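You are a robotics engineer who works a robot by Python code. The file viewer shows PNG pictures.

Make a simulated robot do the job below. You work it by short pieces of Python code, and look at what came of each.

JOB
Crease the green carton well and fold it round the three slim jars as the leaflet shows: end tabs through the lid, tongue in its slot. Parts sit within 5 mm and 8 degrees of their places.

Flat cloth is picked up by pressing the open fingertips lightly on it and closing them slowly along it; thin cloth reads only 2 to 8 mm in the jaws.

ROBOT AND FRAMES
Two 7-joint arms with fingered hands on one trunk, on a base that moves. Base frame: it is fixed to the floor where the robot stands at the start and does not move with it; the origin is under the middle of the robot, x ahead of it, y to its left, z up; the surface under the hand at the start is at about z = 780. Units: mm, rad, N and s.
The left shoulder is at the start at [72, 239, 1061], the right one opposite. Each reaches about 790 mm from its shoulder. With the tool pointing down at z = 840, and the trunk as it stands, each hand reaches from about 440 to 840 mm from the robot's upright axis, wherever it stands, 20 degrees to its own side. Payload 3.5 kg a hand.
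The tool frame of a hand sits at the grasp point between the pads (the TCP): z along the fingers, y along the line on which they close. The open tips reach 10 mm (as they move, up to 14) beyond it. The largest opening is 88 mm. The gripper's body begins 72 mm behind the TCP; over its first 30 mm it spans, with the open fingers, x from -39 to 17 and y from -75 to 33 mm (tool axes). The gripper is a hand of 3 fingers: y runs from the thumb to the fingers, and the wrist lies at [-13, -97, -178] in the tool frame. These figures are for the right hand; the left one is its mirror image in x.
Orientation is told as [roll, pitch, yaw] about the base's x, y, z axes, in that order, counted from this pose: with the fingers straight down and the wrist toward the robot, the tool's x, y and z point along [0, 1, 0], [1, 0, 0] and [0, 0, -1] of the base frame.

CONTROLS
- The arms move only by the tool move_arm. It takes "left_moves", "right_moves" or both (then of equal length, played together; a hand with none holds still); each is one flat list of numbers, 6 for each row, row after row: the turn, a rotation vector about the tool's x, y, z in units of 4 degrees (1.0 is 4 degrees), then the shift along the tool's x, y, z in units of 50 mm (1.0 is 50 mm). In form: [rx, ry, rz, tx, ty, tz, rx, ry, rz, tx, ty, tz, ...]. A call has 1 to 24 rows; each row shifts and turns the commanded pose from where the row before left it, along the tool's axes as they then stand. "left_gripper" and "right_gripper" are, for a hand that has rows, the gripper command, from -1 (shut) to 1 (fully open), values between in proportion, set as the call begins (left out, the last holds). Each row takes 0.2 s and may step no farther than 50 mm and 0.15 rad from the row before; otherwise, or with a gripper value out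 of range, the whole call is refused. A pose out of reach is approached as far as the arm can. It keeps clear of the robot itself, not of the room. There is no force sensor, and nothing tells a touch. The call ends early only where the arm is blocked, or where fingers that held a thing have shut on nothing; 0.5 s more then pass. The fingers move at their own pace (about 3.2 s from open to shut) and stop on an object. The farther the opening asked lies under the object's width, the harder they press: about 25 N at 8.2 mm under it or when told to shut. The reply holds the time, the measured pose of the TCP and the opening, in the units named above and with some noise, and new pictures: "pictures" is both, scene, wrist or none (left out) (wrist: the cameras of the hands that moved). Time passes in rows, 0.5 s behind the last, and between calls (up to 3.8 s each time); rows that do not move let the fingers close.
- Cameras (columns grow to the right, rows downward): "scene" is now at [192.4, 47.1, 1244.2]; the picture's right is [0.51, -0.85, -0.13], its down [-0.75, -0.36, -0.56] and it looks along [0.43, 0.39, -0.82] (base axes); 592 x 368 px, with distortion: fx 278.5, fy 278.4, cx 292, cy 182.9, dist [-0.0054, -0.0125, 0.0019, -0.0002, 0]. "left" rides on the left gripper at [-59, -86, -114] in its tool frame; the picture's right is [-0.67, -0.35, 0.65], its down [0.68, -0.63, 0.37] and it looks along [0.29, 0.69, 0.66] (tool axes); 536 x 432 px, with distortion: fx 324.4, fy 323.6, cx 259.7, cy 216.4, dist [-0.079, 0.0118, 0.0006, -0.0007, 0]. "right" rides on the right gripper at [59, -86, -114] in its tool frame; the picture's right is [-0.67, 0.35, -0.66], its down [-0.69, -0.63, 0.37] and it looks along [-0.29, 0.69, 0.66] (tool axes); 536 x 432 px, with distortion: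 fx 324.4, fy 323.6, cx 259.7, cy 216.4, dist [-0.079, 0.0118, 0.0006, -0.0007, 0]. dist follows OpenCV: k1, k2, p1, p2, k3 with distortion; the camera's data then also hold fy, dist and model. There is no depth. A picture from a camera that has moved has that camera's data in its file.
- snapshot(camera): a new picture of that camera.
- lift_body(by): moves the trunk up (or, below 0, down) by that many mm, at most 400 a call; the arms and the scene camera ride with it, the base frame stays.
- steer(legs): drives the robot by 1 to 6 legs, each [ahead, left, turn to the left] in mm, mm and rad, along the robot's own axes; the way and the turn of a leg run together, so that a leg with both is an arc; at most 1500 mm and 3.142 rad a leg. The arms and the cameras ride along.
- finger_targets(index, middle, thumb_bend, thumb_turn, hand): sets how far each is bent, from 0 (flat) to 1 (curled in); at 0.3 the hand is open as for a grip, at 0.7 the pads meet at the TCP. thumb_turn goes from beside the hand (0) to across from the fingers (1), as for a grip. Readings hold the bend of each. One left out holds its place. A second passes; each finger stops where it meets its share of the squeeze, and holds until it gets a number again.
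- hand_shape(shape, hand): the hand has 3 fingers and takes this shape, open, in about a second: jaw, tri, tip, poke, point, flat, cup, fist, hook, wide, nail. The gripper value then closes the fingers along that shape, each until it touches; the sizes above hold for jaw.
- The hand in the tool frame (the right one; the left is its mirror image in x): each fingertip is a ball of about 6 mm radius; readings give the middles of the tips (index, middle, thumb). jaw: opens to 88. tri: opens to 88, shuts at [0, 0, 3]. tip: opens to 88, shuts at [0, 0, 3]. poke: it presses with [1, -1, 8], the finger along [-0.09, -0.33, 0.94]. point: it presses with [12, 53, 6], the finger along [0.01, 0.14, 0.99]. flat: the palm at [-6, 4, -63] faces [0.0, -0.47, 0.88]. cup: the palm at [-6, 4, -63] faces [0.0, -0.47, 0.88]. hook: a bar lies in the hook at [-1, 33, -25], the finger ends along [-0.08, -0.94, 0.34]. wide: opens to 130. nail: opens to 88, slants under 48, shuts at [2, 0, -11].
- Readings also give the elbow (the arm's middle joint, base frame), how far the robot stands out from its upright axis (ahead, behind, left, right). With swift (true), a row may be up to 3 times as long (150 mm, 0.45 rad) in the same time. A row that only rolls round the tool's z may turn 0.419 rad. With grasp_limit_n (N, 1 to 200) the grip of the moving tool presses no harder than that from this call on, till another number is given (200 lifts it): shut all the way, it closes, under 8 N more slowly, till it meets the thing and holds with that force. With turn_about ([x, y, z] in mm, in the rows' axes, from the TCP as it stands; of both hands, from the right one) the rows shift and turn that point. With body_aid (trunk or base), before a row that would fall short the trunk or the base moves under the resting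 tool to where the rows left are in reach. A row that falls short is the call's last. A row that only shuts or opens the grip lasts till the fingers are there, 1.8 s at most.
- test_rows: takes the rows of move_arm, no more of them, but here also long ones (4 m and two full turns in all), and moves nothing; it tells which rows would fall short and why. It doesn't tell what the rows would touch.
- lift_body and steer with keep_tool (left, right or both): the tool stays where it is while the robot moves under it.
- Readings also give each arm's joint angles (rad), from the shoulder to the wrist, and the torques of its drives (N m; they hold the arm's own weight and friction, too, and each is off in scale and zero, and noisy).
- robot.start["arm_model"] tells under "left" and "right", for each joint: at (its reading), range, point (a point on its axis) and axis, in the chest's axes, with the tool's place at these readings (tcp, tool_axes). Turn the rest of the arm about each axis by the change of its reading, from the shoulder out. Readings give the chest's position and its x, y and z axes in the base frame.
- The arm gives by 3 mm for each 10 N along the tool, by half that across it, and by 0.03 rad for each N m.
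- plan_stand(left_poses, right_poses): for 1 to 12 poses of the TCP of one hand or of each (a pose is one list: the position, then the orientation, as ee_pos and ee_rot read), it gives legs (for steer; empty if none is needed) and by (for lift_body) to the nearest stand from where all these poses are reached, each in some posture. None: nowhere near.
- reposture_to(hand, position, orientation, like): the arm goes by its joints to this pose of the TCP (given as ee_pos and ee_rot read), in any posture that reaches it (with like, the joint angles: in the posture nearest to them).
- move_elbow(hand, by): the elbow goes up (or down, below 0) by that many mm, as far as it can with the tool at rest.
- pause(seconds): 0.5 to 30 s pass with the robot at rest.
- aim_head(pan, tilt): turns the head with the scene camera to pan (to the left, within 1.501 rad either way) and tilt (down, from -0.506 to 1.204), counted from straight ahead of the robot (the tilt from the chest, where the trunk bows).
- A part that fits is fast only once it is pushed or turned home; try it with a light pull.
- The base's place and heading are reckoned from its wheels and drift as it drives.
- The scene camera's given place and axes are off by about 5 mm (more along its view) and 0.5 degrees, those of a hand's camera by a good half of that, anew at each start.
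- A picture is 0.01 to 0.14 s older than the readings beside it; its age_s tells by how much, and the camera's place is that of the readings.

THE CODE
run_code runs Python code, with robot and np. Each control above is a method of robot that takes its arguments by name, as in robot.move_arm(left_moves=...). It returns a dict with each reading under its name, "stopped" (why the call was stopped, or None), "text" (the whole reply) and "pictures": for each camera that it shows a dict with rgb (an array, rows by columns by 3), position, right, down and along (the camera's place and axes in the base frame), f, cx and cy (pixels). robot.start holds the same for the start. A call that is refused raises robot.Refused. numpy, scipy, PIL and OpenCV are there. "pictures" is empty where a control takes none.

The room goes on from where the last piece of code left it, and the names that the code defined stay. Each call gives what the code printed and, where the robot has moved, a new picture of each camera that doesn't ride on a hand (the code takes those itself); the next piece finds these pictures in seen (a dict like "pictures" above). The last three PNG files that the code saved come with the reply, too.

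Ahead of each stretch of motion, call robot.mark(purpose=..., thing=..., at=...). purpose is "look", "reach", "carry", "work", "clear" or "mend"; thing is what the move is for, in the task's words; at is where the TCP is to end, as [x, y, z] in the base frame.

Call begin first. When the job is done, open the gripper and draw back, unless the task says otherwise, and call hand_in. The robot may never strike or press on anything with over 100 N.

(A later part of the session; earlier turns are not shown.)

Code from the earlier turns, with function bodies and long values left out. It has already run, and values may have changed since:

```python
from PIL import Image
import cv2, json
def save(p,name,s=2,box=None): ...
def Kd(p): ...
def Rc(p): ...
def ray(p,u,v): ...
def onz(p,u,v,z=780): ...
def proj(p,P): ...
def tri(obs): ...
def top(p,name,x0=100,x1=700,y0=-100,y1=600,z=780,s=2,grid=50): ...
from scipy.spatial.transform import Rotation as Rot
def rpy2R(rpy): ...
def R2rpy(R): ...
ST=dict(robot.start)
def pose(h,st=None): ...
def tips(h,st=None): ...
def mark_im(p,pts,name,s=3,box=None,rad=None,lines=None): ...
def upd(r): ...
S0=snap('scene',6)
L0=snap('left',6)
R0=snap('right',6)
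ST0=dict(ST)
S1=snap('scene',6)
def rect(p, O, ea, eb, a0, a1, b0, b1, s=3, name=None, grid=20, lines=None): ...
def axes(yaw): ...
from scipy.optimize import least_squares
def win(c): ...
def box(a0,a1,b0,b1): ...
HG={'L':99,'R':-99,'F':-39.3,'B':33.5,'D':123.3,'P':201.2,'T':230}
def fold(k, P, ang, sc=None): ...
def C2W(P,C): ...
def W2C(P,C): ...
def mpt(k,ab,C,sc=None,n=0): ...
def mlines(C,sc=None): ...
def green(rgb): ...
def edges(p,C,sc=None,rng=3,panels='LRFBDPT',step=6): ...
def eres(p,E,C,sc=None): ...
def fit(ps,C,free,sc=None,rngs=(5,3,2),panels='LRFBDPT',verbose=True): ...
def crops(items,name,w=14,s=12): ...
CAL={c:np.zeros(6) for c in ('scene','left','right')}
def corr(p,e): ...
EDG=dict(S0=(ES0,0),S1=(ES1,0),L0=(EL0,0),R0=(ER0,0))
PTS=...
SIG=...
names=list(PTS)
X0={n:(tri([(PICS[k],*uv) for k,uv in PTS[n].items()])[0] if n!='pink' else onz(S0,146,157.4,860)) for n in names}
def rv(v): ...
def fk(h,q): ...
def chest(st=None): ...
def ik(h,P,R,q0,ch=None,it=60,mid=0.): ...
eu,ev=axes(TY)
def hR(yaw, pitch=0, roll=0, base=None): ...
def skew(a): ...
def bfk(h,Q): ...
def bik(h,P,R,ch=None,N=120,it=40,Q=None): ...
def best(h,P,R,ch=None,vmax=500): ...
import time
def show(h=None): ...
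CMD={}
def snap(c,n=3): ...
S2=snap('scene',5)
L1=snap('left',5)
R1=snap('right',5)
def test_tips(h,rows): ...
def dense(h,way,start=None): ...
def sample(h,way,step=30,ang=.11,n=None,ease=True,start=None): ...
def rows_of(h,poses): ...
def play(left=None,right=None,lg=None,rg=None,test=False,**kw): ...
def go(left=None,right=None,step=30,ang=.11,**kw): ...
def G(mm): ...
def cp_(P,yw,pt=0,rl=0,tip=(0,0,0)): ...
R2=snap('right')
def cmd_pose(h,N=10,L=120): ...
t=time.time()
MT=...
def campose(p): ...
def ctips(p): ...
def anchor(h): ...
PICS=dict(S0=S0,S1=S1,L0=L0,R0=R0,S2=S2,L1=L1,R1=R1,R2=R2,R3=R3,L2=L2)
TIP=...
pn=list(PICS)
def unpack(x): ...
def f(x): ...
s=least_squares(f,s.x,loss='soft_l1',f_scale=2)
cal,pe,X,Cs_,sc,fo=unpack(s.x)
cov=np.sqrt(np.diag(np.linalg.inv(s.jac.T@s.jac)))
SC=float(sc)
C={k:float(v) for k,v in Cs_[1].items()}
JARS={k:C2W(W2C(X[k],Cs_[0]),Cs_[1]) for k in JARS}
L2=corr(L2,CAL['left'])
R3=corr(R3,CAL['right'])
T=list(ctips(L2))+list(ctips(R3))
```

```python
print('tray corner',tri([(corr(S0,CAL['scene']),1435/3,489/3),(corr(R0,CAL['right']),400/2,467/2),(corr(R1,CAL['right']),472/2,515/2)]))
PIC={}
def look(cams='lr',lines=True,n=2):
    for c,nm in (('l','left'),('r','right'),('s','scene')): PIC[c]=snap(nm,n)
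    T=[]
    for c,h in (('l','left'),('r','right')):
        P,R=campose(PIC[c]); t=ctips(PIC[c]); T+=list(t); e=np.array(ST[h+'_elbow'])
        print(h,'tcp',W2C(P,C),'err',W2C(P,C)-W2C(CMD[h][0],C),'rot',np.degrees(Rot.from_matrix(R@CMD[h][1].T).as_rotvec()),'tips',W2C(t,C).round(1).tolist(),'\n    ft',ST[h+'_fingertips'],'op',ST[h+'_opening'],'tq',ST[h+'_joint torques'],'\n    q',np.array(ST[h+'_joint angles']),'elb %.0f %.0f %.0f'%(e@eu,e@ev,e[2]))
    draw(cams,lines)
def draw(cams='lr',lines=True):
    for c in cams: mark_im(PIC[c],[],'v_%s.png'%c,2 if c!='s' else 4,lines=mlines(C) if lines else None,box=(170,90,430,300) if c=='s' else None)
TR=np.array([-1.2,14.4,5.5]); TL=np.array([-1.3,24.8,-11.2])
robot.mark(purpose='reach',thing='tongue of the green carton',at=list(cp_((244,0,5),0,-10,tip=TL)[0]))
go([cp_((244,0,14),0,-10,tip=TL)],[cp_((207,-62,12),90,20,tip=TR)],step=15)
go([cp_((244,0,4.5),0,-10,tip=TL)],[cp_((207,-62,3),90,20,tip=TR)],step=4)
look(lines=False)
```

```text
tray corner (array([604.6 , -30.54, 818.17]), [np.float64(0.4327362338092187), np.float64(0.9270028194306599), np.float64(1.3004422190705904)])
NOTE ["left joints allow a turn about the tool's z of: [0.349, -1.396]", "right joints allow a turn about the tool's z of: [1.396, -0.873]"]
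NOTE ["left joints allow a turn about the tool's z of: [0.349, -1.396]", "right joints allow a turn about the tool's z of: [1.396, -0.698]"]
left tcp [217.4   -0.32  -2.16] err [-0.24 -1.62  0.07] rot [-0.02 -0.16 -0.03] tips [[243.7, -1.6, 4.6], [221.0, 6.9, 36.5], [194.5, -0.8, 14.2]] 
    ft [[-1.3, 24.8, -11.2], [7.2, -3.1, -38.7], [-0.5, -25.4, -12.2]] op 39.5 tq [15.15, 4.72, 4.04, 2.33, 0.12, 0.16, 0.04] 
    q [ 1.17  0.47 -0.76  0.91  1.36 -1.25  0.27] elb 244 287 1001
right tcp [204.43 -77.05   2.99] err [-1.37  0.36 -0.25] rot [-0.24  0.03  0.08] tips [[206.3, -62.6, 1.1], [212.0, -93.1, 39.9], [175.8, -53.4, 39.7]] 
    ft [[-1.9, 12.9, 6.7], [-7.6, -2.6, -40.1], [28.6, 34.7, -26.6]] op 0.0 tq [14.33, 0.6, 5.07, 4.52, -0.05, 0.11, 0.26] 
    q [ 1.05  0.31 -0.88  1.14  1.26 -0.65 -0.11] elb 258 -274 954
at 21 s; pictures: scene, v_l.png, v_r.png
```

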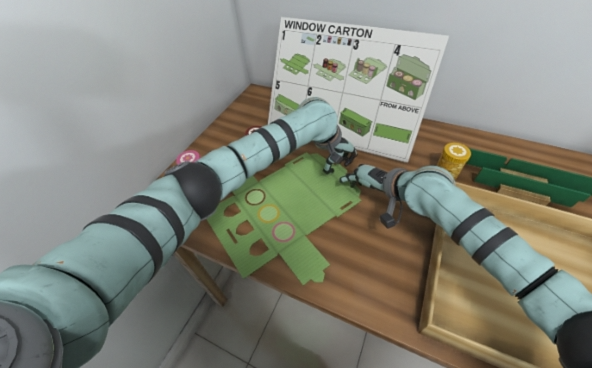

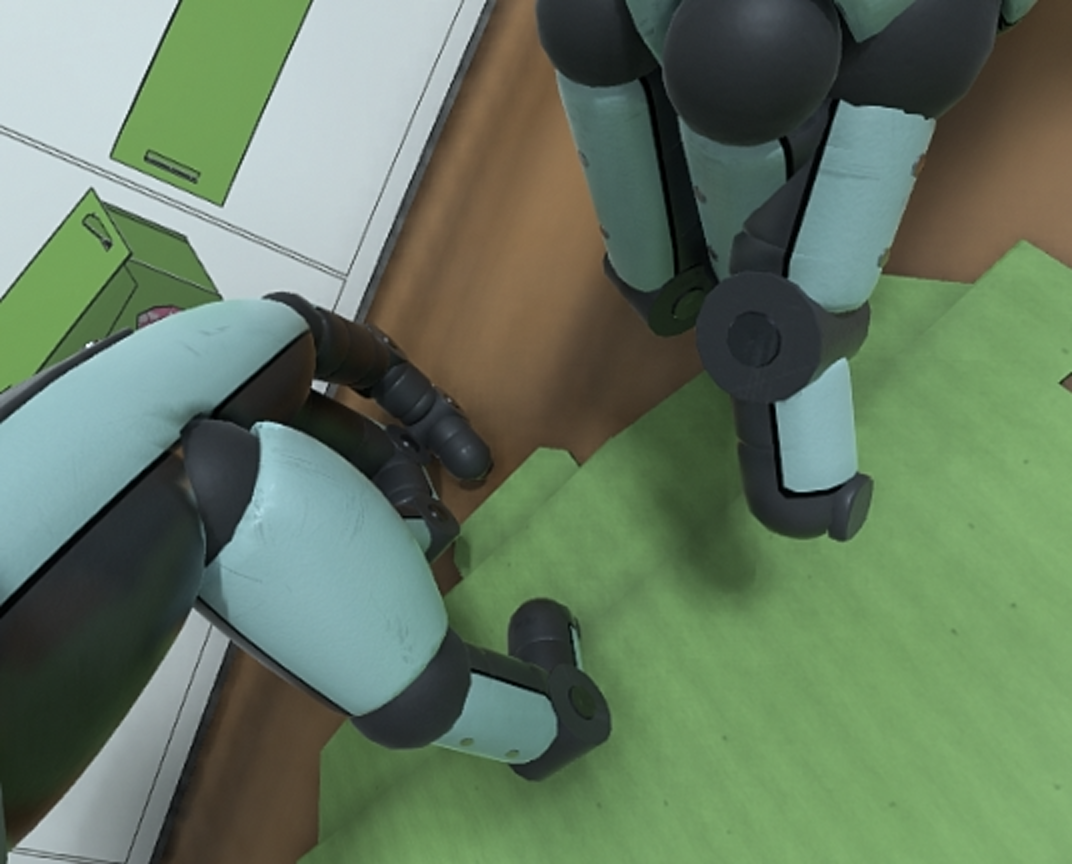

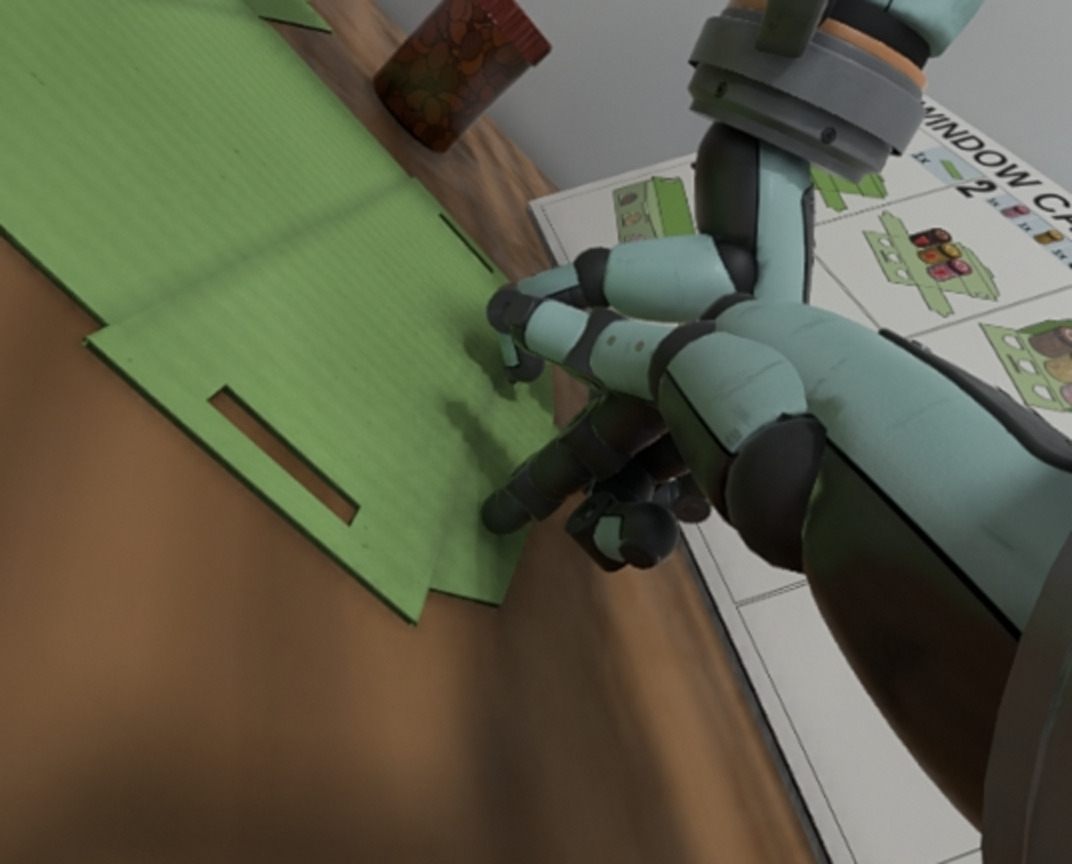

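```python
ST0["left joints allow a turn about the tool's z of"]=0;ST0["right joints allow a turn about the tool's z of"]=0
def crops2(items,name,w=24,s=12,cols=2):
    ims=[]
    for p,u,v in items:
        M=np.array([[1/s,0,u-w],[0,1/s,v-w]],float)
        g=(255*(p['rgb']/255.)**.65).astype(np.uint8)
        im=cv2.warpAffine(g,M,(2*w*s,2*w*s),flags=cv2.INTER_CUBIC|cv2.WARP_INVERSE_MAP)
        cv2.drawMarker(im,(w*s,w*s),(0,0,255),cv2.MARKER_CROSS,2*s,1); ims.append(im)
    while len(ims)%cols: ims.append(ims[0]*0)
    Image.fromarray(np.vstack([np.hstack(ims[i:i+cols]) for i in range(0,len(ims),cols)])).save(name)
PIC['l']=snap('left',8);PIC['r']=snap('right',8)
crops2([(L2,234,229),(PIC['l'],234,229),(R3,251.5,255.8),(PIC['r'],251.5,255.8),(PIC['r'],260,178),(PIC['l'],410,250)],'a.png',24,10,3)
print(ST['right_bend'],ST['left_bend'])
```

```text
[0.58, 0.93, 0.0, 0.05] [0.6, 0.93, 0.4, 1.0]
at 21 s; pictures: a.png
```

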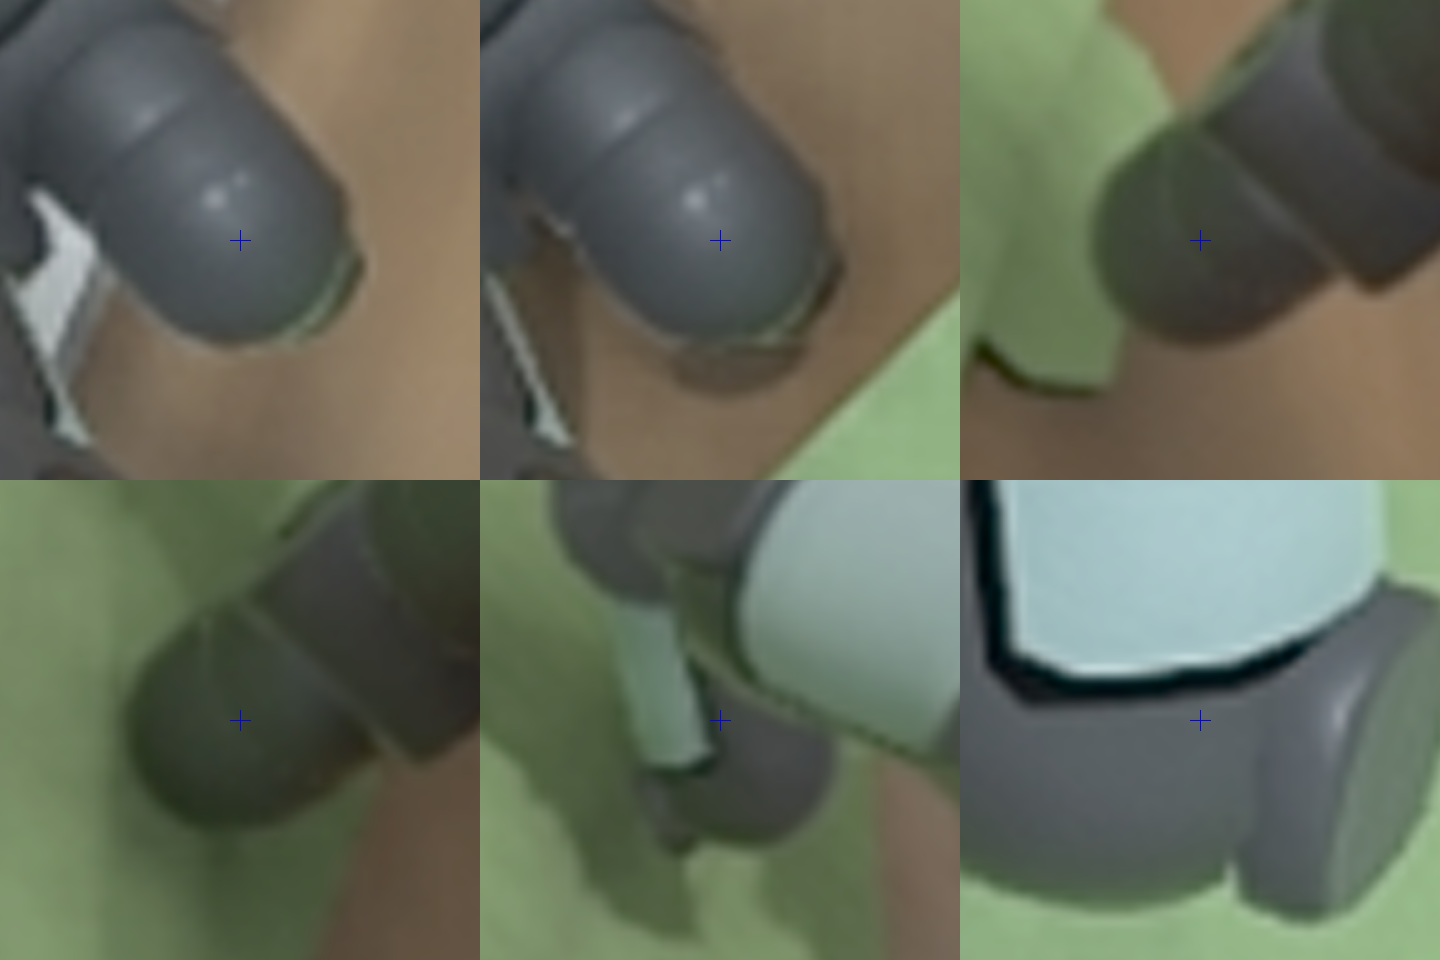

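```python
def campose_fit(p,C,panels='LRFBDPT'):
    # true hand pose from the carton's edges
    e=np.zeros(6)
    for rng in (8,4,2):
        E=edges(corr(p,CAL[p['cam']]+e),C,None,rng,panels)
        e=least_squares(lambda e:np.r_[eres(corr(p,CAL[p['cam']]+e),E,C)/.5,e/[3,3,3,.5,.5,.5]],e,loss='soft_l1').x
    q=corr(p,CAL[p['cam']]+e); T=ctips(p); T2=q['position']+(T-p['position'])@Rc(p).T@Rc(q)
    print(p['cam'],'e',e,'n',len(E),'tips seen',W2C(T2,C).round(1).tolist()); return q
for c in 'lr':
    fit([PIC[c]],C,['x','y','z','yaw'],rngs=(8,4,2)); campose_fit(PIC[c],C)
fit([PIC['s']],C,['x','y','z','yaw']); draw()
```

```text
fit {'x': 336.08, 'y': 296.57, 'z': 781.92, 'yaw': np.float64(-21.23)} n [{'L': 0, 'R': 0, 'F': 0, 'B': 0, 'D': 3, 'P': 9, 'T': 3}] rms [0.21]
left e [-1.37  1.99 -0.78  0.56 -0.21 -0.29] n 15 tips seen [[243.8, -0.2, 6.2], [220.7, 8.5, 37.8], [194.4, 0.7, 15.3]]
fit {'x': 336.68, 'y': 298.66, 'z': 781.27, 'yaw': np.float64(-21.02)} n [{'L': 13, 'R': 0, 'F': 0, 'B': 12, 'D': 26, 'P': 12, 'T': 0}] rms [0.2]
right e [ 0.41  0.06 -1.46  0.01  0.28 -0.09] n 61 tips seen [[206.8, -63.8, 2.5], [212.3, -94.3, 41.2], [176.1, -54.6, 41.1]]
fit {'x': 336.93, 'y': 297.67, 'z': 782.81, 'yaw': np.float64(-21.21)} n [{'L': 6, 'R': 32, 'F': 93, 'B': 24, 'D': 17, 'P': 13, 'T': 3}] rms [0.17]
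at 21 s; pictures: v_l.png, v_r.png
```

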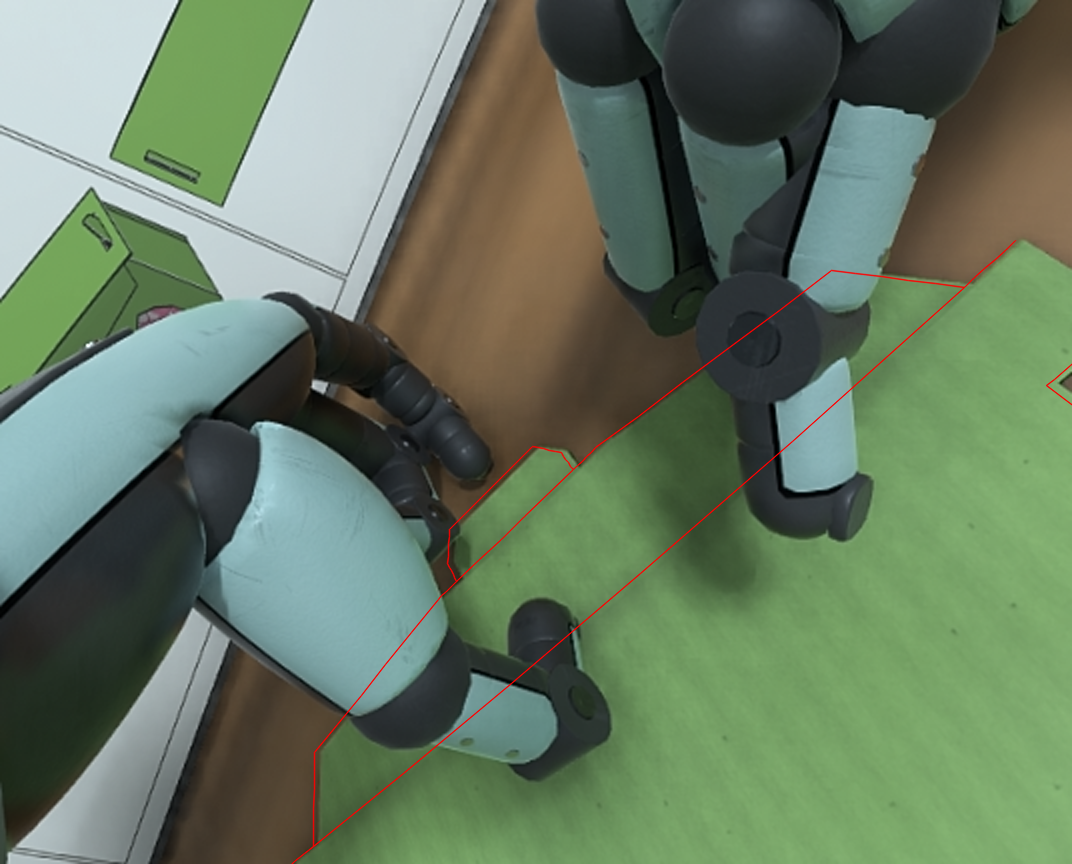

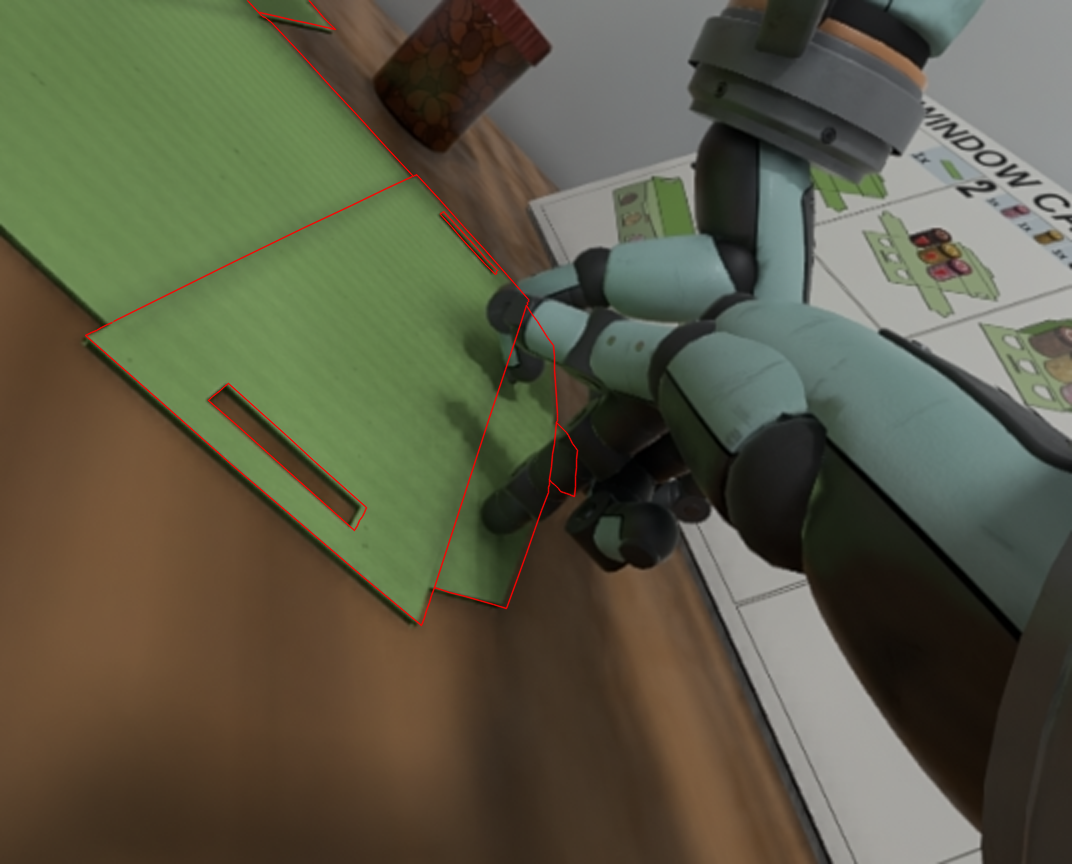

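```python
def force(h,ref,tip):
    cp,cR=chest(); p,R,pts,axs=fk(h,ST[h+'_joint angles']); p=p+R@tip
    J=np.cross(axs,p-pts)@cR.T/1000; w=1/np.array([.5,.5,.25,.3,.04,.03,.04])
    d=np.array(ST[h+'_joint torques'])-ref
    F=-np.linalg.lstsq(J*w[:,None],d*w,rcond=None)[0]; ea,eb=axes(C['yaw']); return np.array([F@ea,F@eb,F[2]])
REF={'left':np.array(ST['left_joint torques']),'right':np.array(R3['st']['right_joint torques'])}
go([cp_((243,0,2.5),0,-10,tip=TL)],[cp_((207,-62,0),90,20,tip=TR)],step=2)
look(''); print(force('left',REF['left'],TL),force('right',REF['right'],TR))
for c in 'lr': campose_fit(PIC[c],C)
crops2([(L2,234,229),(PIC['l'],234,229),(R3,251.5,255.8),(PIC['r'],251.5,255.8)],'a.png',24,10,2)
```

```text
left tcp [215.86  -0.44  -3.1 ] err [-0.77 -1.74  1.12] rot [ 0.05 -0.25  0.11] tips [[242.2, -1.7, 3.7], [219.4, 6.7, 35.6], [192.9, -1.0, 13.2]] 
    ft [[-1.3, 24.8, -11.2], [7.2, -3.1, -38.7], [-0.5, -25.4, -12.2]] op 39.8 tq [14.43, 3.75, 3.42, 2.04, 0.0, 0.07, 0.01] 
    q [ 1.17  0.47 -0.76  0.91  1.35 -1.25  0.27] elb 245 282 1001
right tcp [203.67 -76.23   5.31] err [-2.13  1.18  5.07] rot [ 0.44 -0.05 -0.03] tips [[195.4, -78.5, 2.7], [211.3, -92.7, 42.0], [171.5, -55.0, 42.4]] 
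    ft [[8.3, -3.1, 1.7], [-7.6, -2.6, -40.1], [32.3, 32.8, -27.3]] op 0.0 tq [7.72, 2.71, 0.3, -0.51, -0.58, -1.75, -0.14] 
    q [ 1.05  0.31 -0.87  1.13  1.27 -0.64 -0.13] elb 260 -271 955
[-0.89 -0.33  2.53] [-0.55 -4.63 17.48]
left e [ 2.21  0.77 -1.2  -0.02  0.14  0.05] n 2 tips seen [[239.8, -3.2, 2.9], [217.0, 5.2, 34.8], [190.5, -2.5, 12.5]]
right e [-3.52  2.93 -0.37 -0.35  2.67  0.24] n 42 tips seen [[200.1, -80.0, 2.8], [214.8, -95.7, 42.0], [176.2, -56.8, 42.8]]
at 22 s; pictures: scene, a.png
```

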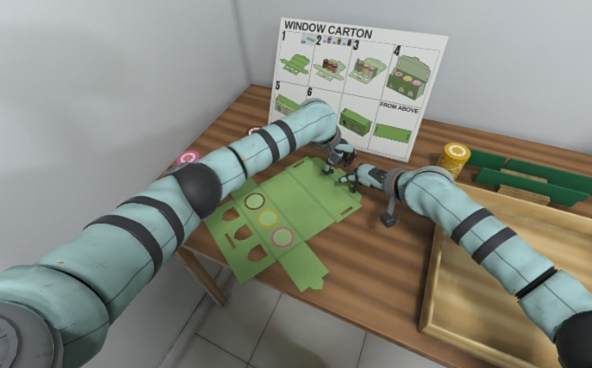

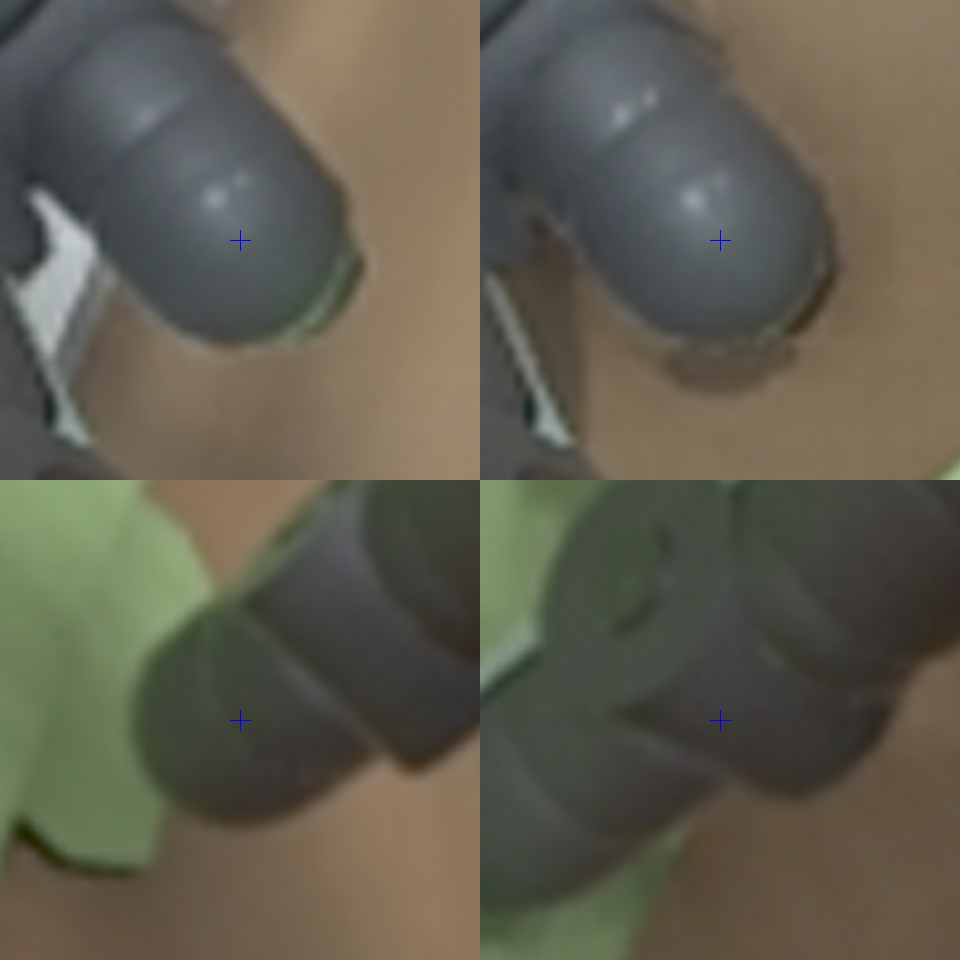

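```python
print(ST['right_bend'])
r=upd(robot.pause(seconds=0.5)); look(''); print(ST['right_bend'],force('left',REF['left'],TL),force('right',REF['right'],TR))
ea,eb=axes(C['yaw']); c=dict(C); d=-10*ea-15*eb; c['x']+=d[0]; c['y']+=d[1]
c,_=fit([PIC['s']],c,['x','y','yaw'],rngs=(8,5,3,2))
for k in 'lr': fit([PIC[k]],c,['x','y','z','yaw'],rngs=(8,4,2))
C=c; draw()
```

```text
[0.72, 0.93, 0.0, 0.04]
left tcp [215.79  -0.44  -2.63] err [-0.84 -1.74  1.59] rot [ 0.02 -0.3   0.1 ] tips [[242.2, -2.0, 2.6], [219.3, 6.7, 36.1], [192.1, 0.2, 13.5]] 
    ft [[-1.6, 25.1, -9.6], [7.2, -3.1, -38.7], [0.7, -26.1, -11.9]] op 38.4 tq [13.95, 3.87, 3.28, 1.54, 0.01, -0.17, 0.0] 
    q [ 1.17  0.47 -0.76  0.9   1.35 -1.25  0.26] elb 242 284 1002
right tcp [203.47 -76.63   5.13] err [-2.33  0.78  4.89] rot [ 0.36  0.04 -0.02] tips [[197.2, -82.0, 2.0], [211.2, -93.0, 41.8], [171.3, -55.3, 42.2]] 
    ft [[6.3, -6.1, 1.1], [-7.6, -2.6, -40.1], [32.3, 32.8, -27.3]] op 0.0 tq [8.15, 3.34, 0.66, -1.54, -0.57, -1.8, -0.12] 
    q [ 1.05  0.31 -0.87  1.13  1.27 -0.64 -0.12] elb 259 -271 954
[0.73, 0.93, 0.0, 0.04] [ 0.61 -0.2   2.62] [-0.83 -3.08 16.66]
fit {'x': 325.36, 'y': 288.64, 'yaw': np.float64(-22.37)} n [{'L': 10, 'R': 32, 'F': 100, 'B': 24, 'D': 20, 'P': 13, 'T': 2}] rms [0.15]
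fit {'x': 324.21, 'y': 288.19, 'z': 782.13, 'yaw': np.float64(-22.51)} n [{'L': 0, 'R': 0, 'F': 0, 'B': 0, 'D': 1, 'P': 8, 'T': 3}] rms [0.34]
fit {'x': 325.49, 'y': 288.58, 'z': 781.32, 'yaw': np.float64(-22.42)} n [{'L': 13, 'R': 0, 'F': 0, 'B': 12, 'D': 18, 'P': 11, 'T': 0}] rms [0.29]
at 23 s; pictures: scene, v_l.png, v_r.png
```

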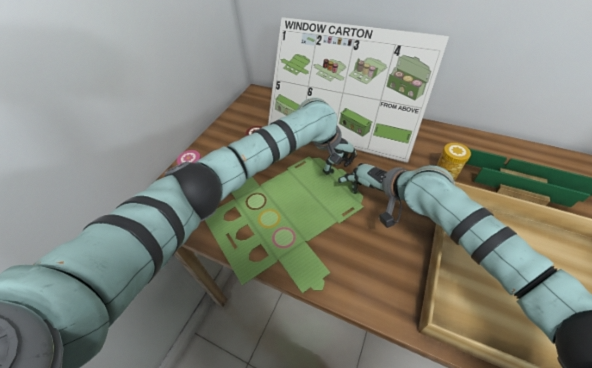

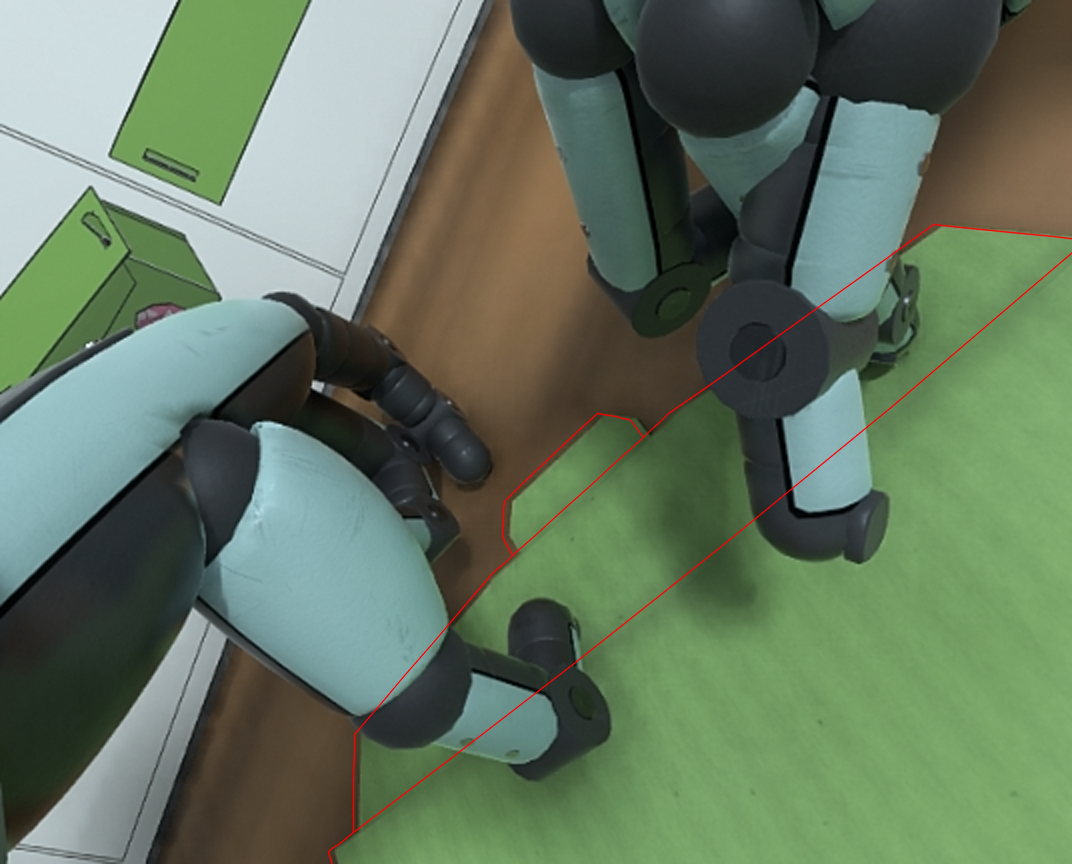

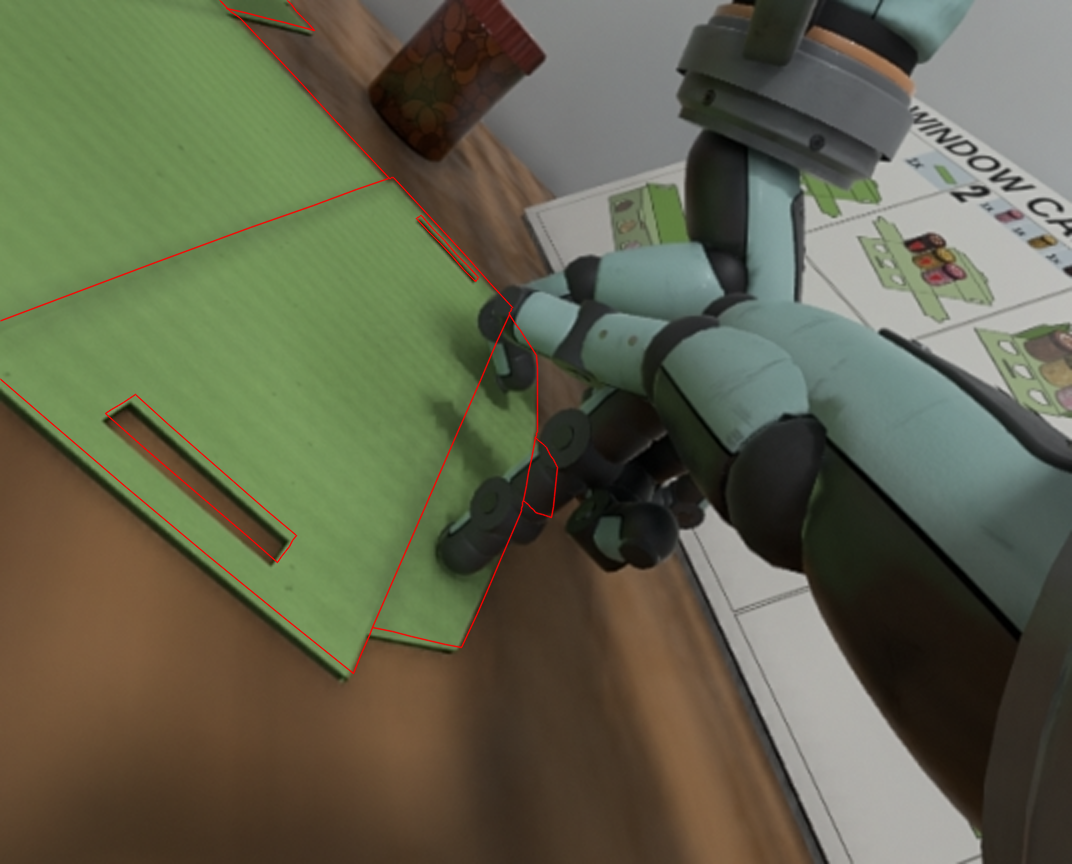

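```python
C['z']=781.5; CAL['scene'][:3]+=Rc(PIC['s'])@np.array([0,0,-1.38])
for k in JARS: JARS[k][2]-=1.38
robot.mark(purpose='work',thing='tongue of the green carton',at=list(cp_((216,0,12),0,-12,tip=TL)[0]))
go([cp_((242,1.5,4.2),0,-14,tip=TL)],step=8)
go([cp_((234.5,1.5,4.2),0,-14,tip=TL)],step=3)
look(''); print(force('left',REF['left'],TL)); A=PIC['l']
go([cp_((233.8,1.5,8),0,-14,tip=TL),cp_((231.5,1.5,12),0,-14,tip=TL)],step=3)
look(''); print(force('left',REF['left'],TL))
crops2([(A,250,240),(PIC['l'],250,240)],'a.png',60,6,2)
```

```text
left tcp [207.47   0.45   0.82] err [-0.25 -2.35  1.49] rot [-0.04 -0.36 -0.07] tips [[234.0, -0.3, 6.2], [213.6, 7.6, 39.2], [184.6, -0.6, 18.5]] 
    ft [[-0.7, 24.5, -11.5], [7.2, -3.1, -38.7], [-1.0, -26.4, -11.8]] op 38.5 tq [14.36, 4.6, 3.8, 1.55, -0.05, -0.31, 0.01] 
    q [ 1.15  0.49 -0.78  0.99  1.38 -1.36  0.35] elb 241 289 1001
right tcp [212.21 -59.     7.99] err [-2.32  1.67  6.37] rot [ 0.24  0.12 -0.02] tips [[207.4, -66.3, 6.4], [220.3, -75.1, 44.7], [179.2, -38.5, 45.1]] 
    ft [[4.9, -7.3, -1.0], [-7.6, -2.6, -40.1], [32.7, 32.6, -27.4]] op 0.0 tq [7.93, 3.01, 0.54, -0.85, -0.7, -1.62, -0.17] 
    q [ 1.06  0.31 -0.87  1.13  1.27 -0.64 -0.12] elb 259 -271 954
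[ 2.4  -0.73  0.45]
left tcp [203.72   0.69   8.  ] err [-1.   -2.11  0.87] rot [ 0.05 -0.23 -0.11] tips [[230.3, -0.1, 13.3], [210.0, 7.8, 46.3], [180.9, -0.3, 25.8]] 
    ft [[-0.7, 24.5, -11.5], [7.2, -3.1, -38.7], [-1.0, -26.4, -11.8]] op 38.3 tq [14.66, 4.68, 4.37, 2.41, 0.05, 0.12, 0.08] 
    q [ 1.15  0.51 -0.78  1.03  1.4  -1.39  0.38] elb 240 296 998
right tcp [212.11 -60.29   7.15] err [-2.42  0.37  5.53] rot [0.19 0.03 0.11] tips [[210.2, -61.9, 4.9], [220.1, -76.4, 43.9], [181.8, -38.4, 43.7]] 
    ft [[1.9, -2.3, 1.6], [-7.6, -2.6, -40.1], [29.9, 33.8, -26.5]] op 0.0 tq [9.19, 0.81, 1.44, -0.49, -0.38, -1.15, -0.02] 
    q [ 1.05  0.31 -0.87  1.13  1.27 -0.64 -0.13] elb 257 -271 954
[ 0.18 -0.34 -0.21]
at 28 s; pictures: scene, a.png
```

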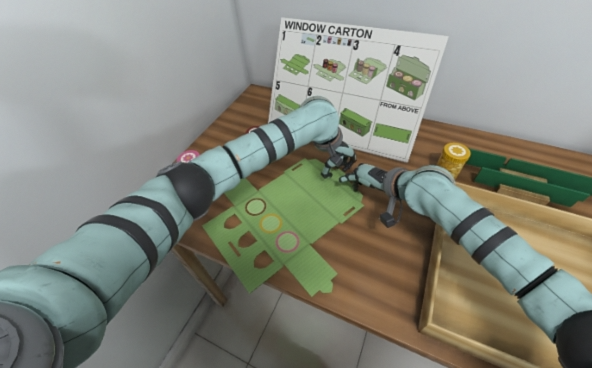

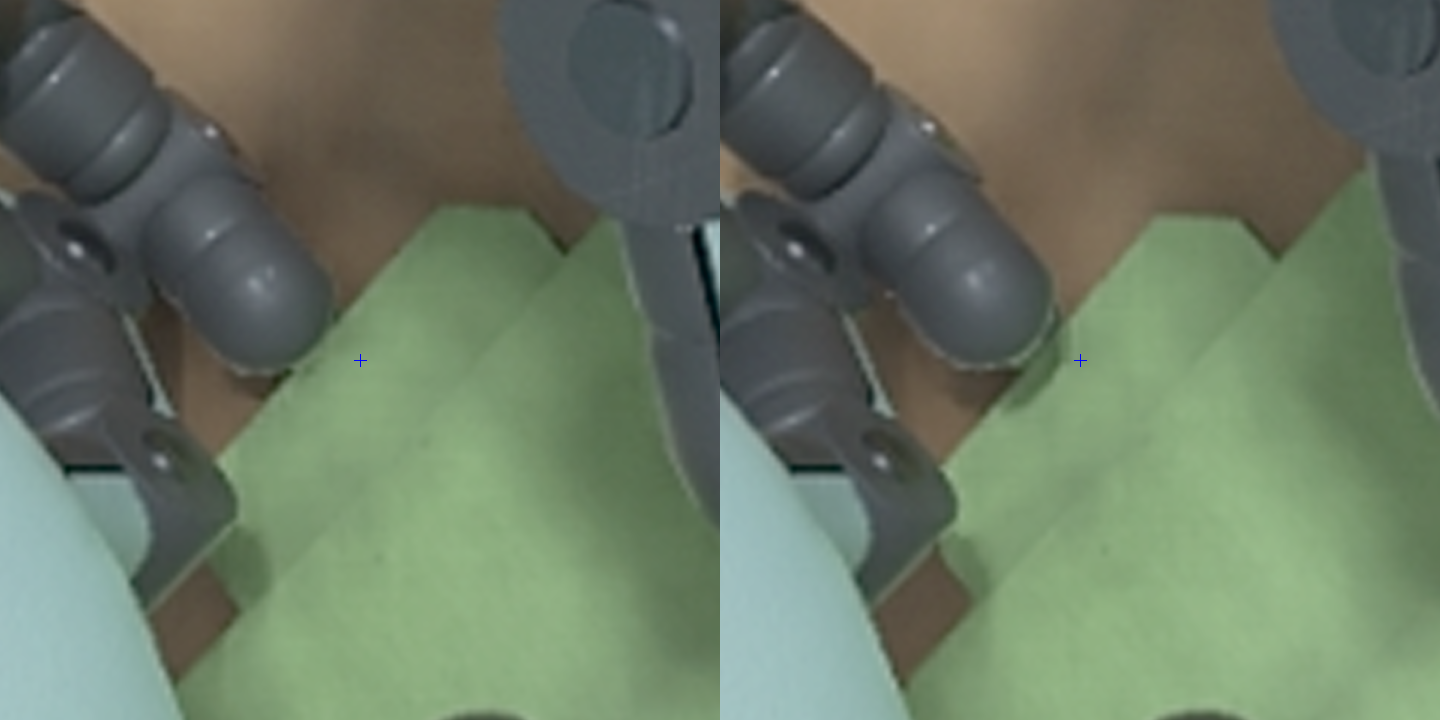

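```python
c=dict(C); c['yaw']+=np.radians(2); c['y']-=5
C,_=fit([PIC['s'],PIC['r']],c,['x','y','yaw'],rngs=(8,5,3,2))
O=np.array([C['x'],C['y'],0]); print(O@eu,O@ev)
d=(325-O@eu)*eu+(180-O@ev)*ev; print(d)
wr=[(CMD['right'][0]+d+[0,0,1.5],CMD['right'][1])]
wl=[cp_((205,5,50),0,-5),cp_((60,-30,110),0,15)]
robot.mark(purpose='work',thing='green carton',at=list(wr[0][0]))
if go(wl,wr,step=25,test=True):
    go(wl,wr,step=25,n=12)
    look('')
    c=dict(C); c['x']+=d[0]; c['y']+=d[1]
    C,_=fit([PIC['s']],c,['x','y','yaw'],rngs=(12,8,5,3,2)); draw('sl')
```

```text
fit {'x': 316.41, 'y': 278.01, 'yaw': np.float64(-17.73)} n [{'L': 18, 'R': 32, 'F': 105, 'B': 24, 'D': 20, 'P': 14, 'T': 3}, {'L': 0, 'R': 0, 'F': 0, 'B': 12, 'D': 23, 'P': 11, 'T': 1}] rms [0.31 0.65]
353.22847711213325 229.42509247140518
[-20.8  -52.98  -0.  ]
10 rows: ['every row is in reach']
left tcp [ 59.6  -31.58 110.75] err [-0.4  -1.58  0.75] rot [-0.03  0.13 -0.24] tips [[80.3, -32.3, 128.2], [46.7, -24.3, 147.3], [31.0, -32.5, 115.4]] 
    ft [[-0.7, 24.5, -11.5], [7.2, -3.1, -38.7], [-1.0, -26.4, -11.8]] op 38.3 tq [8.18, 6.29, 4.97, 1.69, -0.07, 0.23, 0.04] 
    q [ 0.56  1.05 -0.48  2.22  1.04 -1.16  0.86] elb 79 454 987
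right tcp [ 208.47 -122.68    5.83] err [-2.06 -0.9   2.7 ] rot [-0.02 -0.03 -0.  ] tips [[206.4, -122.2, 3.6], [215.1, -139.3, 42.6], [180.0, -98.2, 42.3]] 
    ft [[2.1, -0.4, 2.2], [-7.6, -2.6, -40.1], [29.9, 33.8, -26.5]] op 0.0 tq [12.03, 1.83, 5.07, 3.19, -0.1, -0.07, 0.09] 
    q [ 0.93  0.47 -0.86  1.4   1.21 -0.69 -0.02] elb 238 -330 940
fit {'x': 305.51, 'y': 260.14, 'yaw': np.float64(-20.69)} n [{'L': 12, 'R': 32, 'F': 105, 'B': 18, 'D': 23, 'P': 18, 'T': 3}] rms [0.21]
at 31 s; pictures: scene, v_s.png, v_l.png
```

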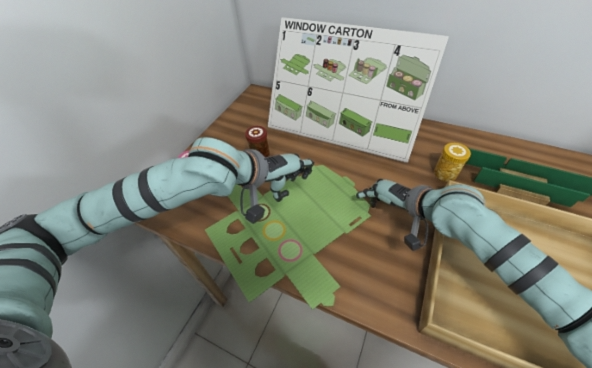

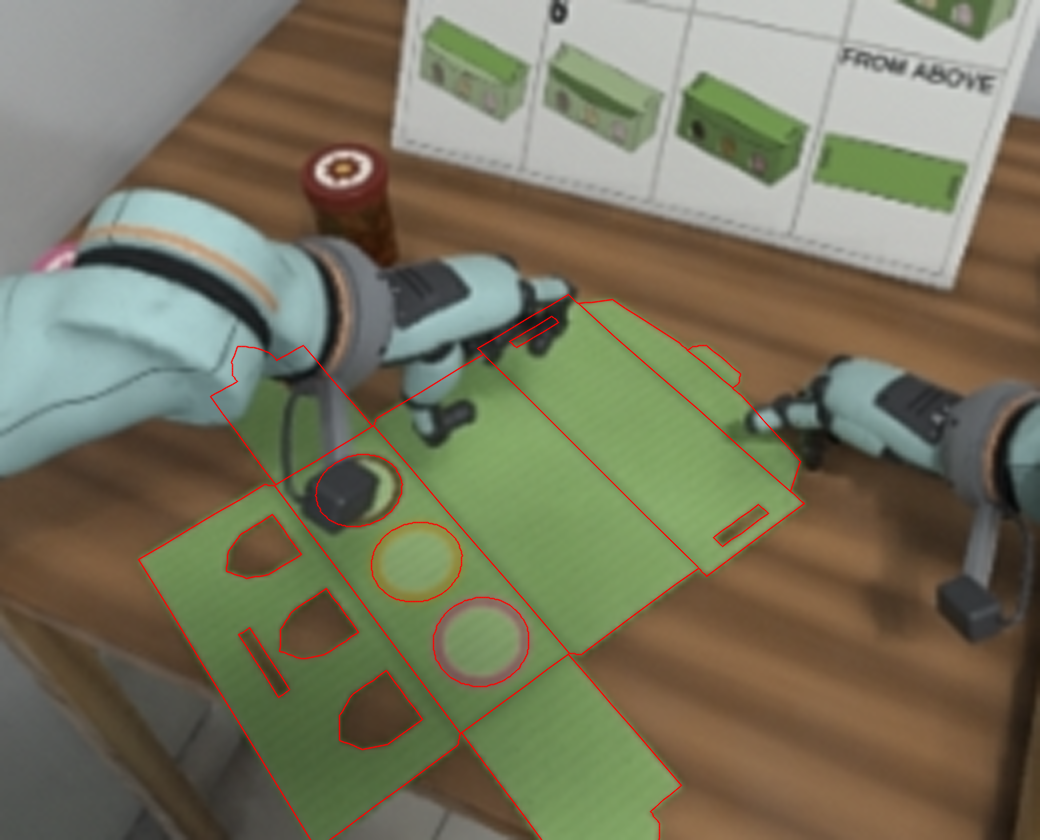

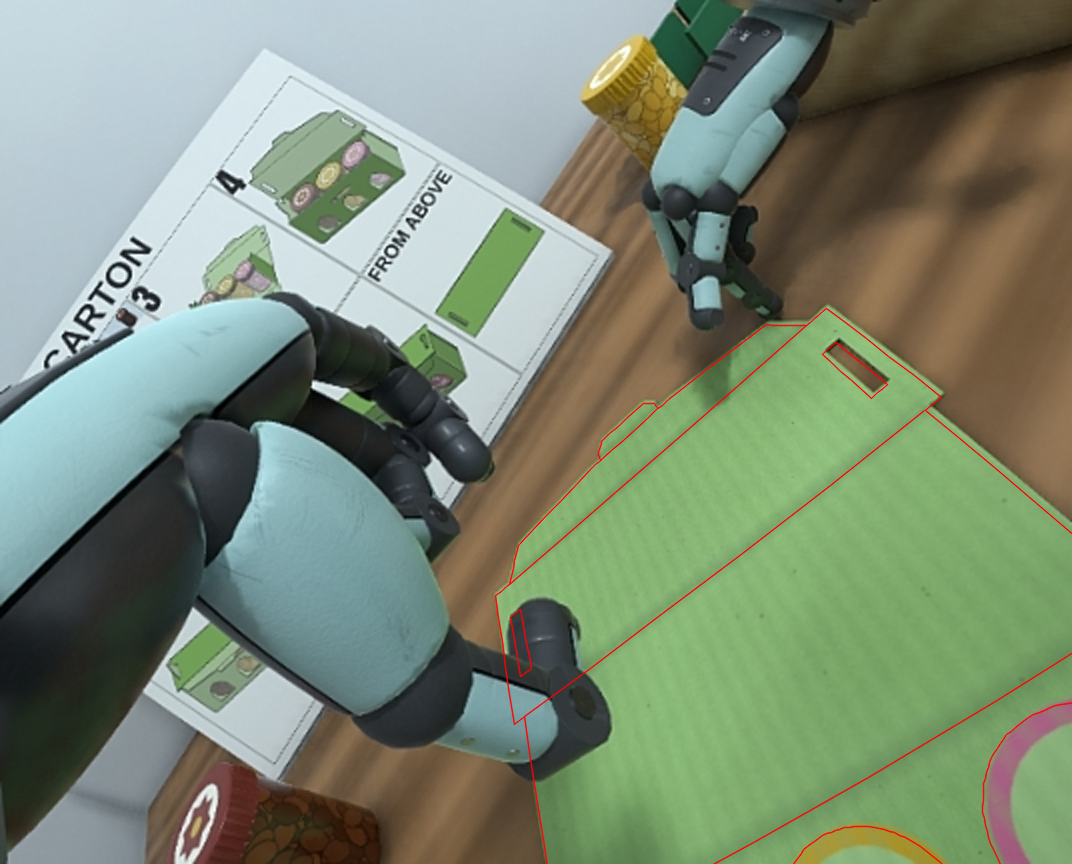

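```python
FR=np.array([-2,49.5,2.5]); FL=np.array([2,49.5,2.5])
robot.mark(purpose='reach',thing='green carton',at=list(cp_((75,-82,5),90,-3,tip=FR)[0]))
P,R=CMD['right']
wr=[(P+[0,0,22],R),cp_((85,-84,35),90,-3,tip=FR)]
wl=[cp_((-120,-65,70),0,40,tip=(0,-31,3))]
if go(wl,wr,step=30,test=True):
    go(wl,wr,step=30)
    upd(robot.hand_shape(shape='jaw',hand='right')); upd(robot.hand_shape(shape='jaw',hand='left'))
    wl=[cp_((-150,-72,20),0,45,tip=(0,-31,3)),cp_((-150,-75,-5),0,45,tip=(0,-31,3))]; wr=[cp_((75,-82,12),90,-3,tip=FR)]
    if go(wl,wr,test=True): go(wl,wr,step=20,lg=G(50))
    look('slr')
```

```text
8 rows: ['left hand would fall short: row 6, 7, 8 (row 6: joint 4 at its end (1 is at the shoulder); short by 24.0 mm and 0.052 rad; another posture of the arm reaches the last pose; with body_aid the robot looks for a place from which the rows are in reach)']
at 31 s; pictures: scene
```

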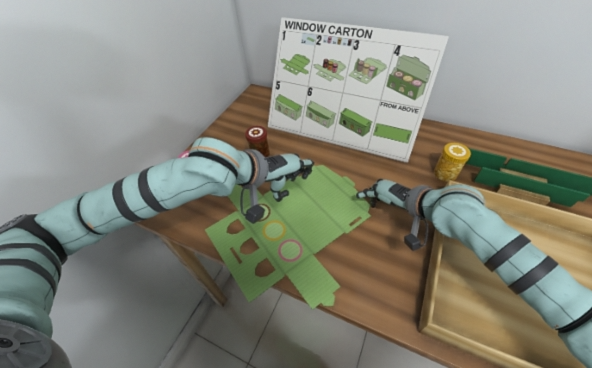

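```python
go(None,wr,step=30)
upd(robot.lift_body(by=100)); print(ST['chest position'],ST['chest axes'])
upd(robot.hand_shape(shape='jaw',hand='right')); upd(robot.hand_shape(shape='jaw',hand='left'))
anchor('left');anchor('right')
wl=[cp_((-140,-70,60),0,42,tip=(0,-31,3)),cp_((-148,-75,0),0,45,tip=(0,-31,3))]; wr=[cp_((75,-82,12),90,-3,tip=FR)]
if go(wl,wr,test=True): go(wl,wr,step=30,lg=G(50))
look('slr')
```

```text
[-83.2, -46.8, 1228.7] [[0.9764, 0.2059, -0.065], [-0.2064, 0.9785, -0.001], [0.0634, 0.0144, 0.9979]]
11 rows: ['every row is in reach']
left tcp [-127.93  -77.4    22.04] err [ 0.27 -2.4  -2.  ] rot [-0.15 -0.17  0.3 ] tips [[-104.6, -82.6, 41.1], [-104.6, -68.3, 42.1], [-147.6, -77.5, -2.5]] 
    ft [[-5.4, 29.9, 3.1], [8.9, 30.7, 2.5], [0.0, -31.3, 3.3]] op 49.5 tq [-0.87, 5.54, 2.31, 3.72, 0.16, 0.35, 0.11] 
    q [-0.47  0.72 -0.4   1.87 -0.12  0.44  0.27] elb -203 382 1018
right tcp [  73.62 -131.63   17.46] err [ 0.62 -0.33  0.38] rot [-0.04 -0.13 -0.11] tips [[73.1, -80.4, 17.8], [83.7, -81.8, 11.9], [60.9, -90.1, 43.5]] 
    ft [[0.6, 51.1, -3.0], [-10.0, 50.1, 3.0], [12.7, 40.1, -28.2]] op 29.9 tq [12.59, -0.43, 6.13, 4.48, -0.13, 0.25, 0.25] 
    q [ 0.9   0.31 -1.21  1.42  0.98 -1.01  0.57] elb 208 -287 1040
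at 42 s; pictures: scene, v_s.png, v_l.png, v_r.png
```

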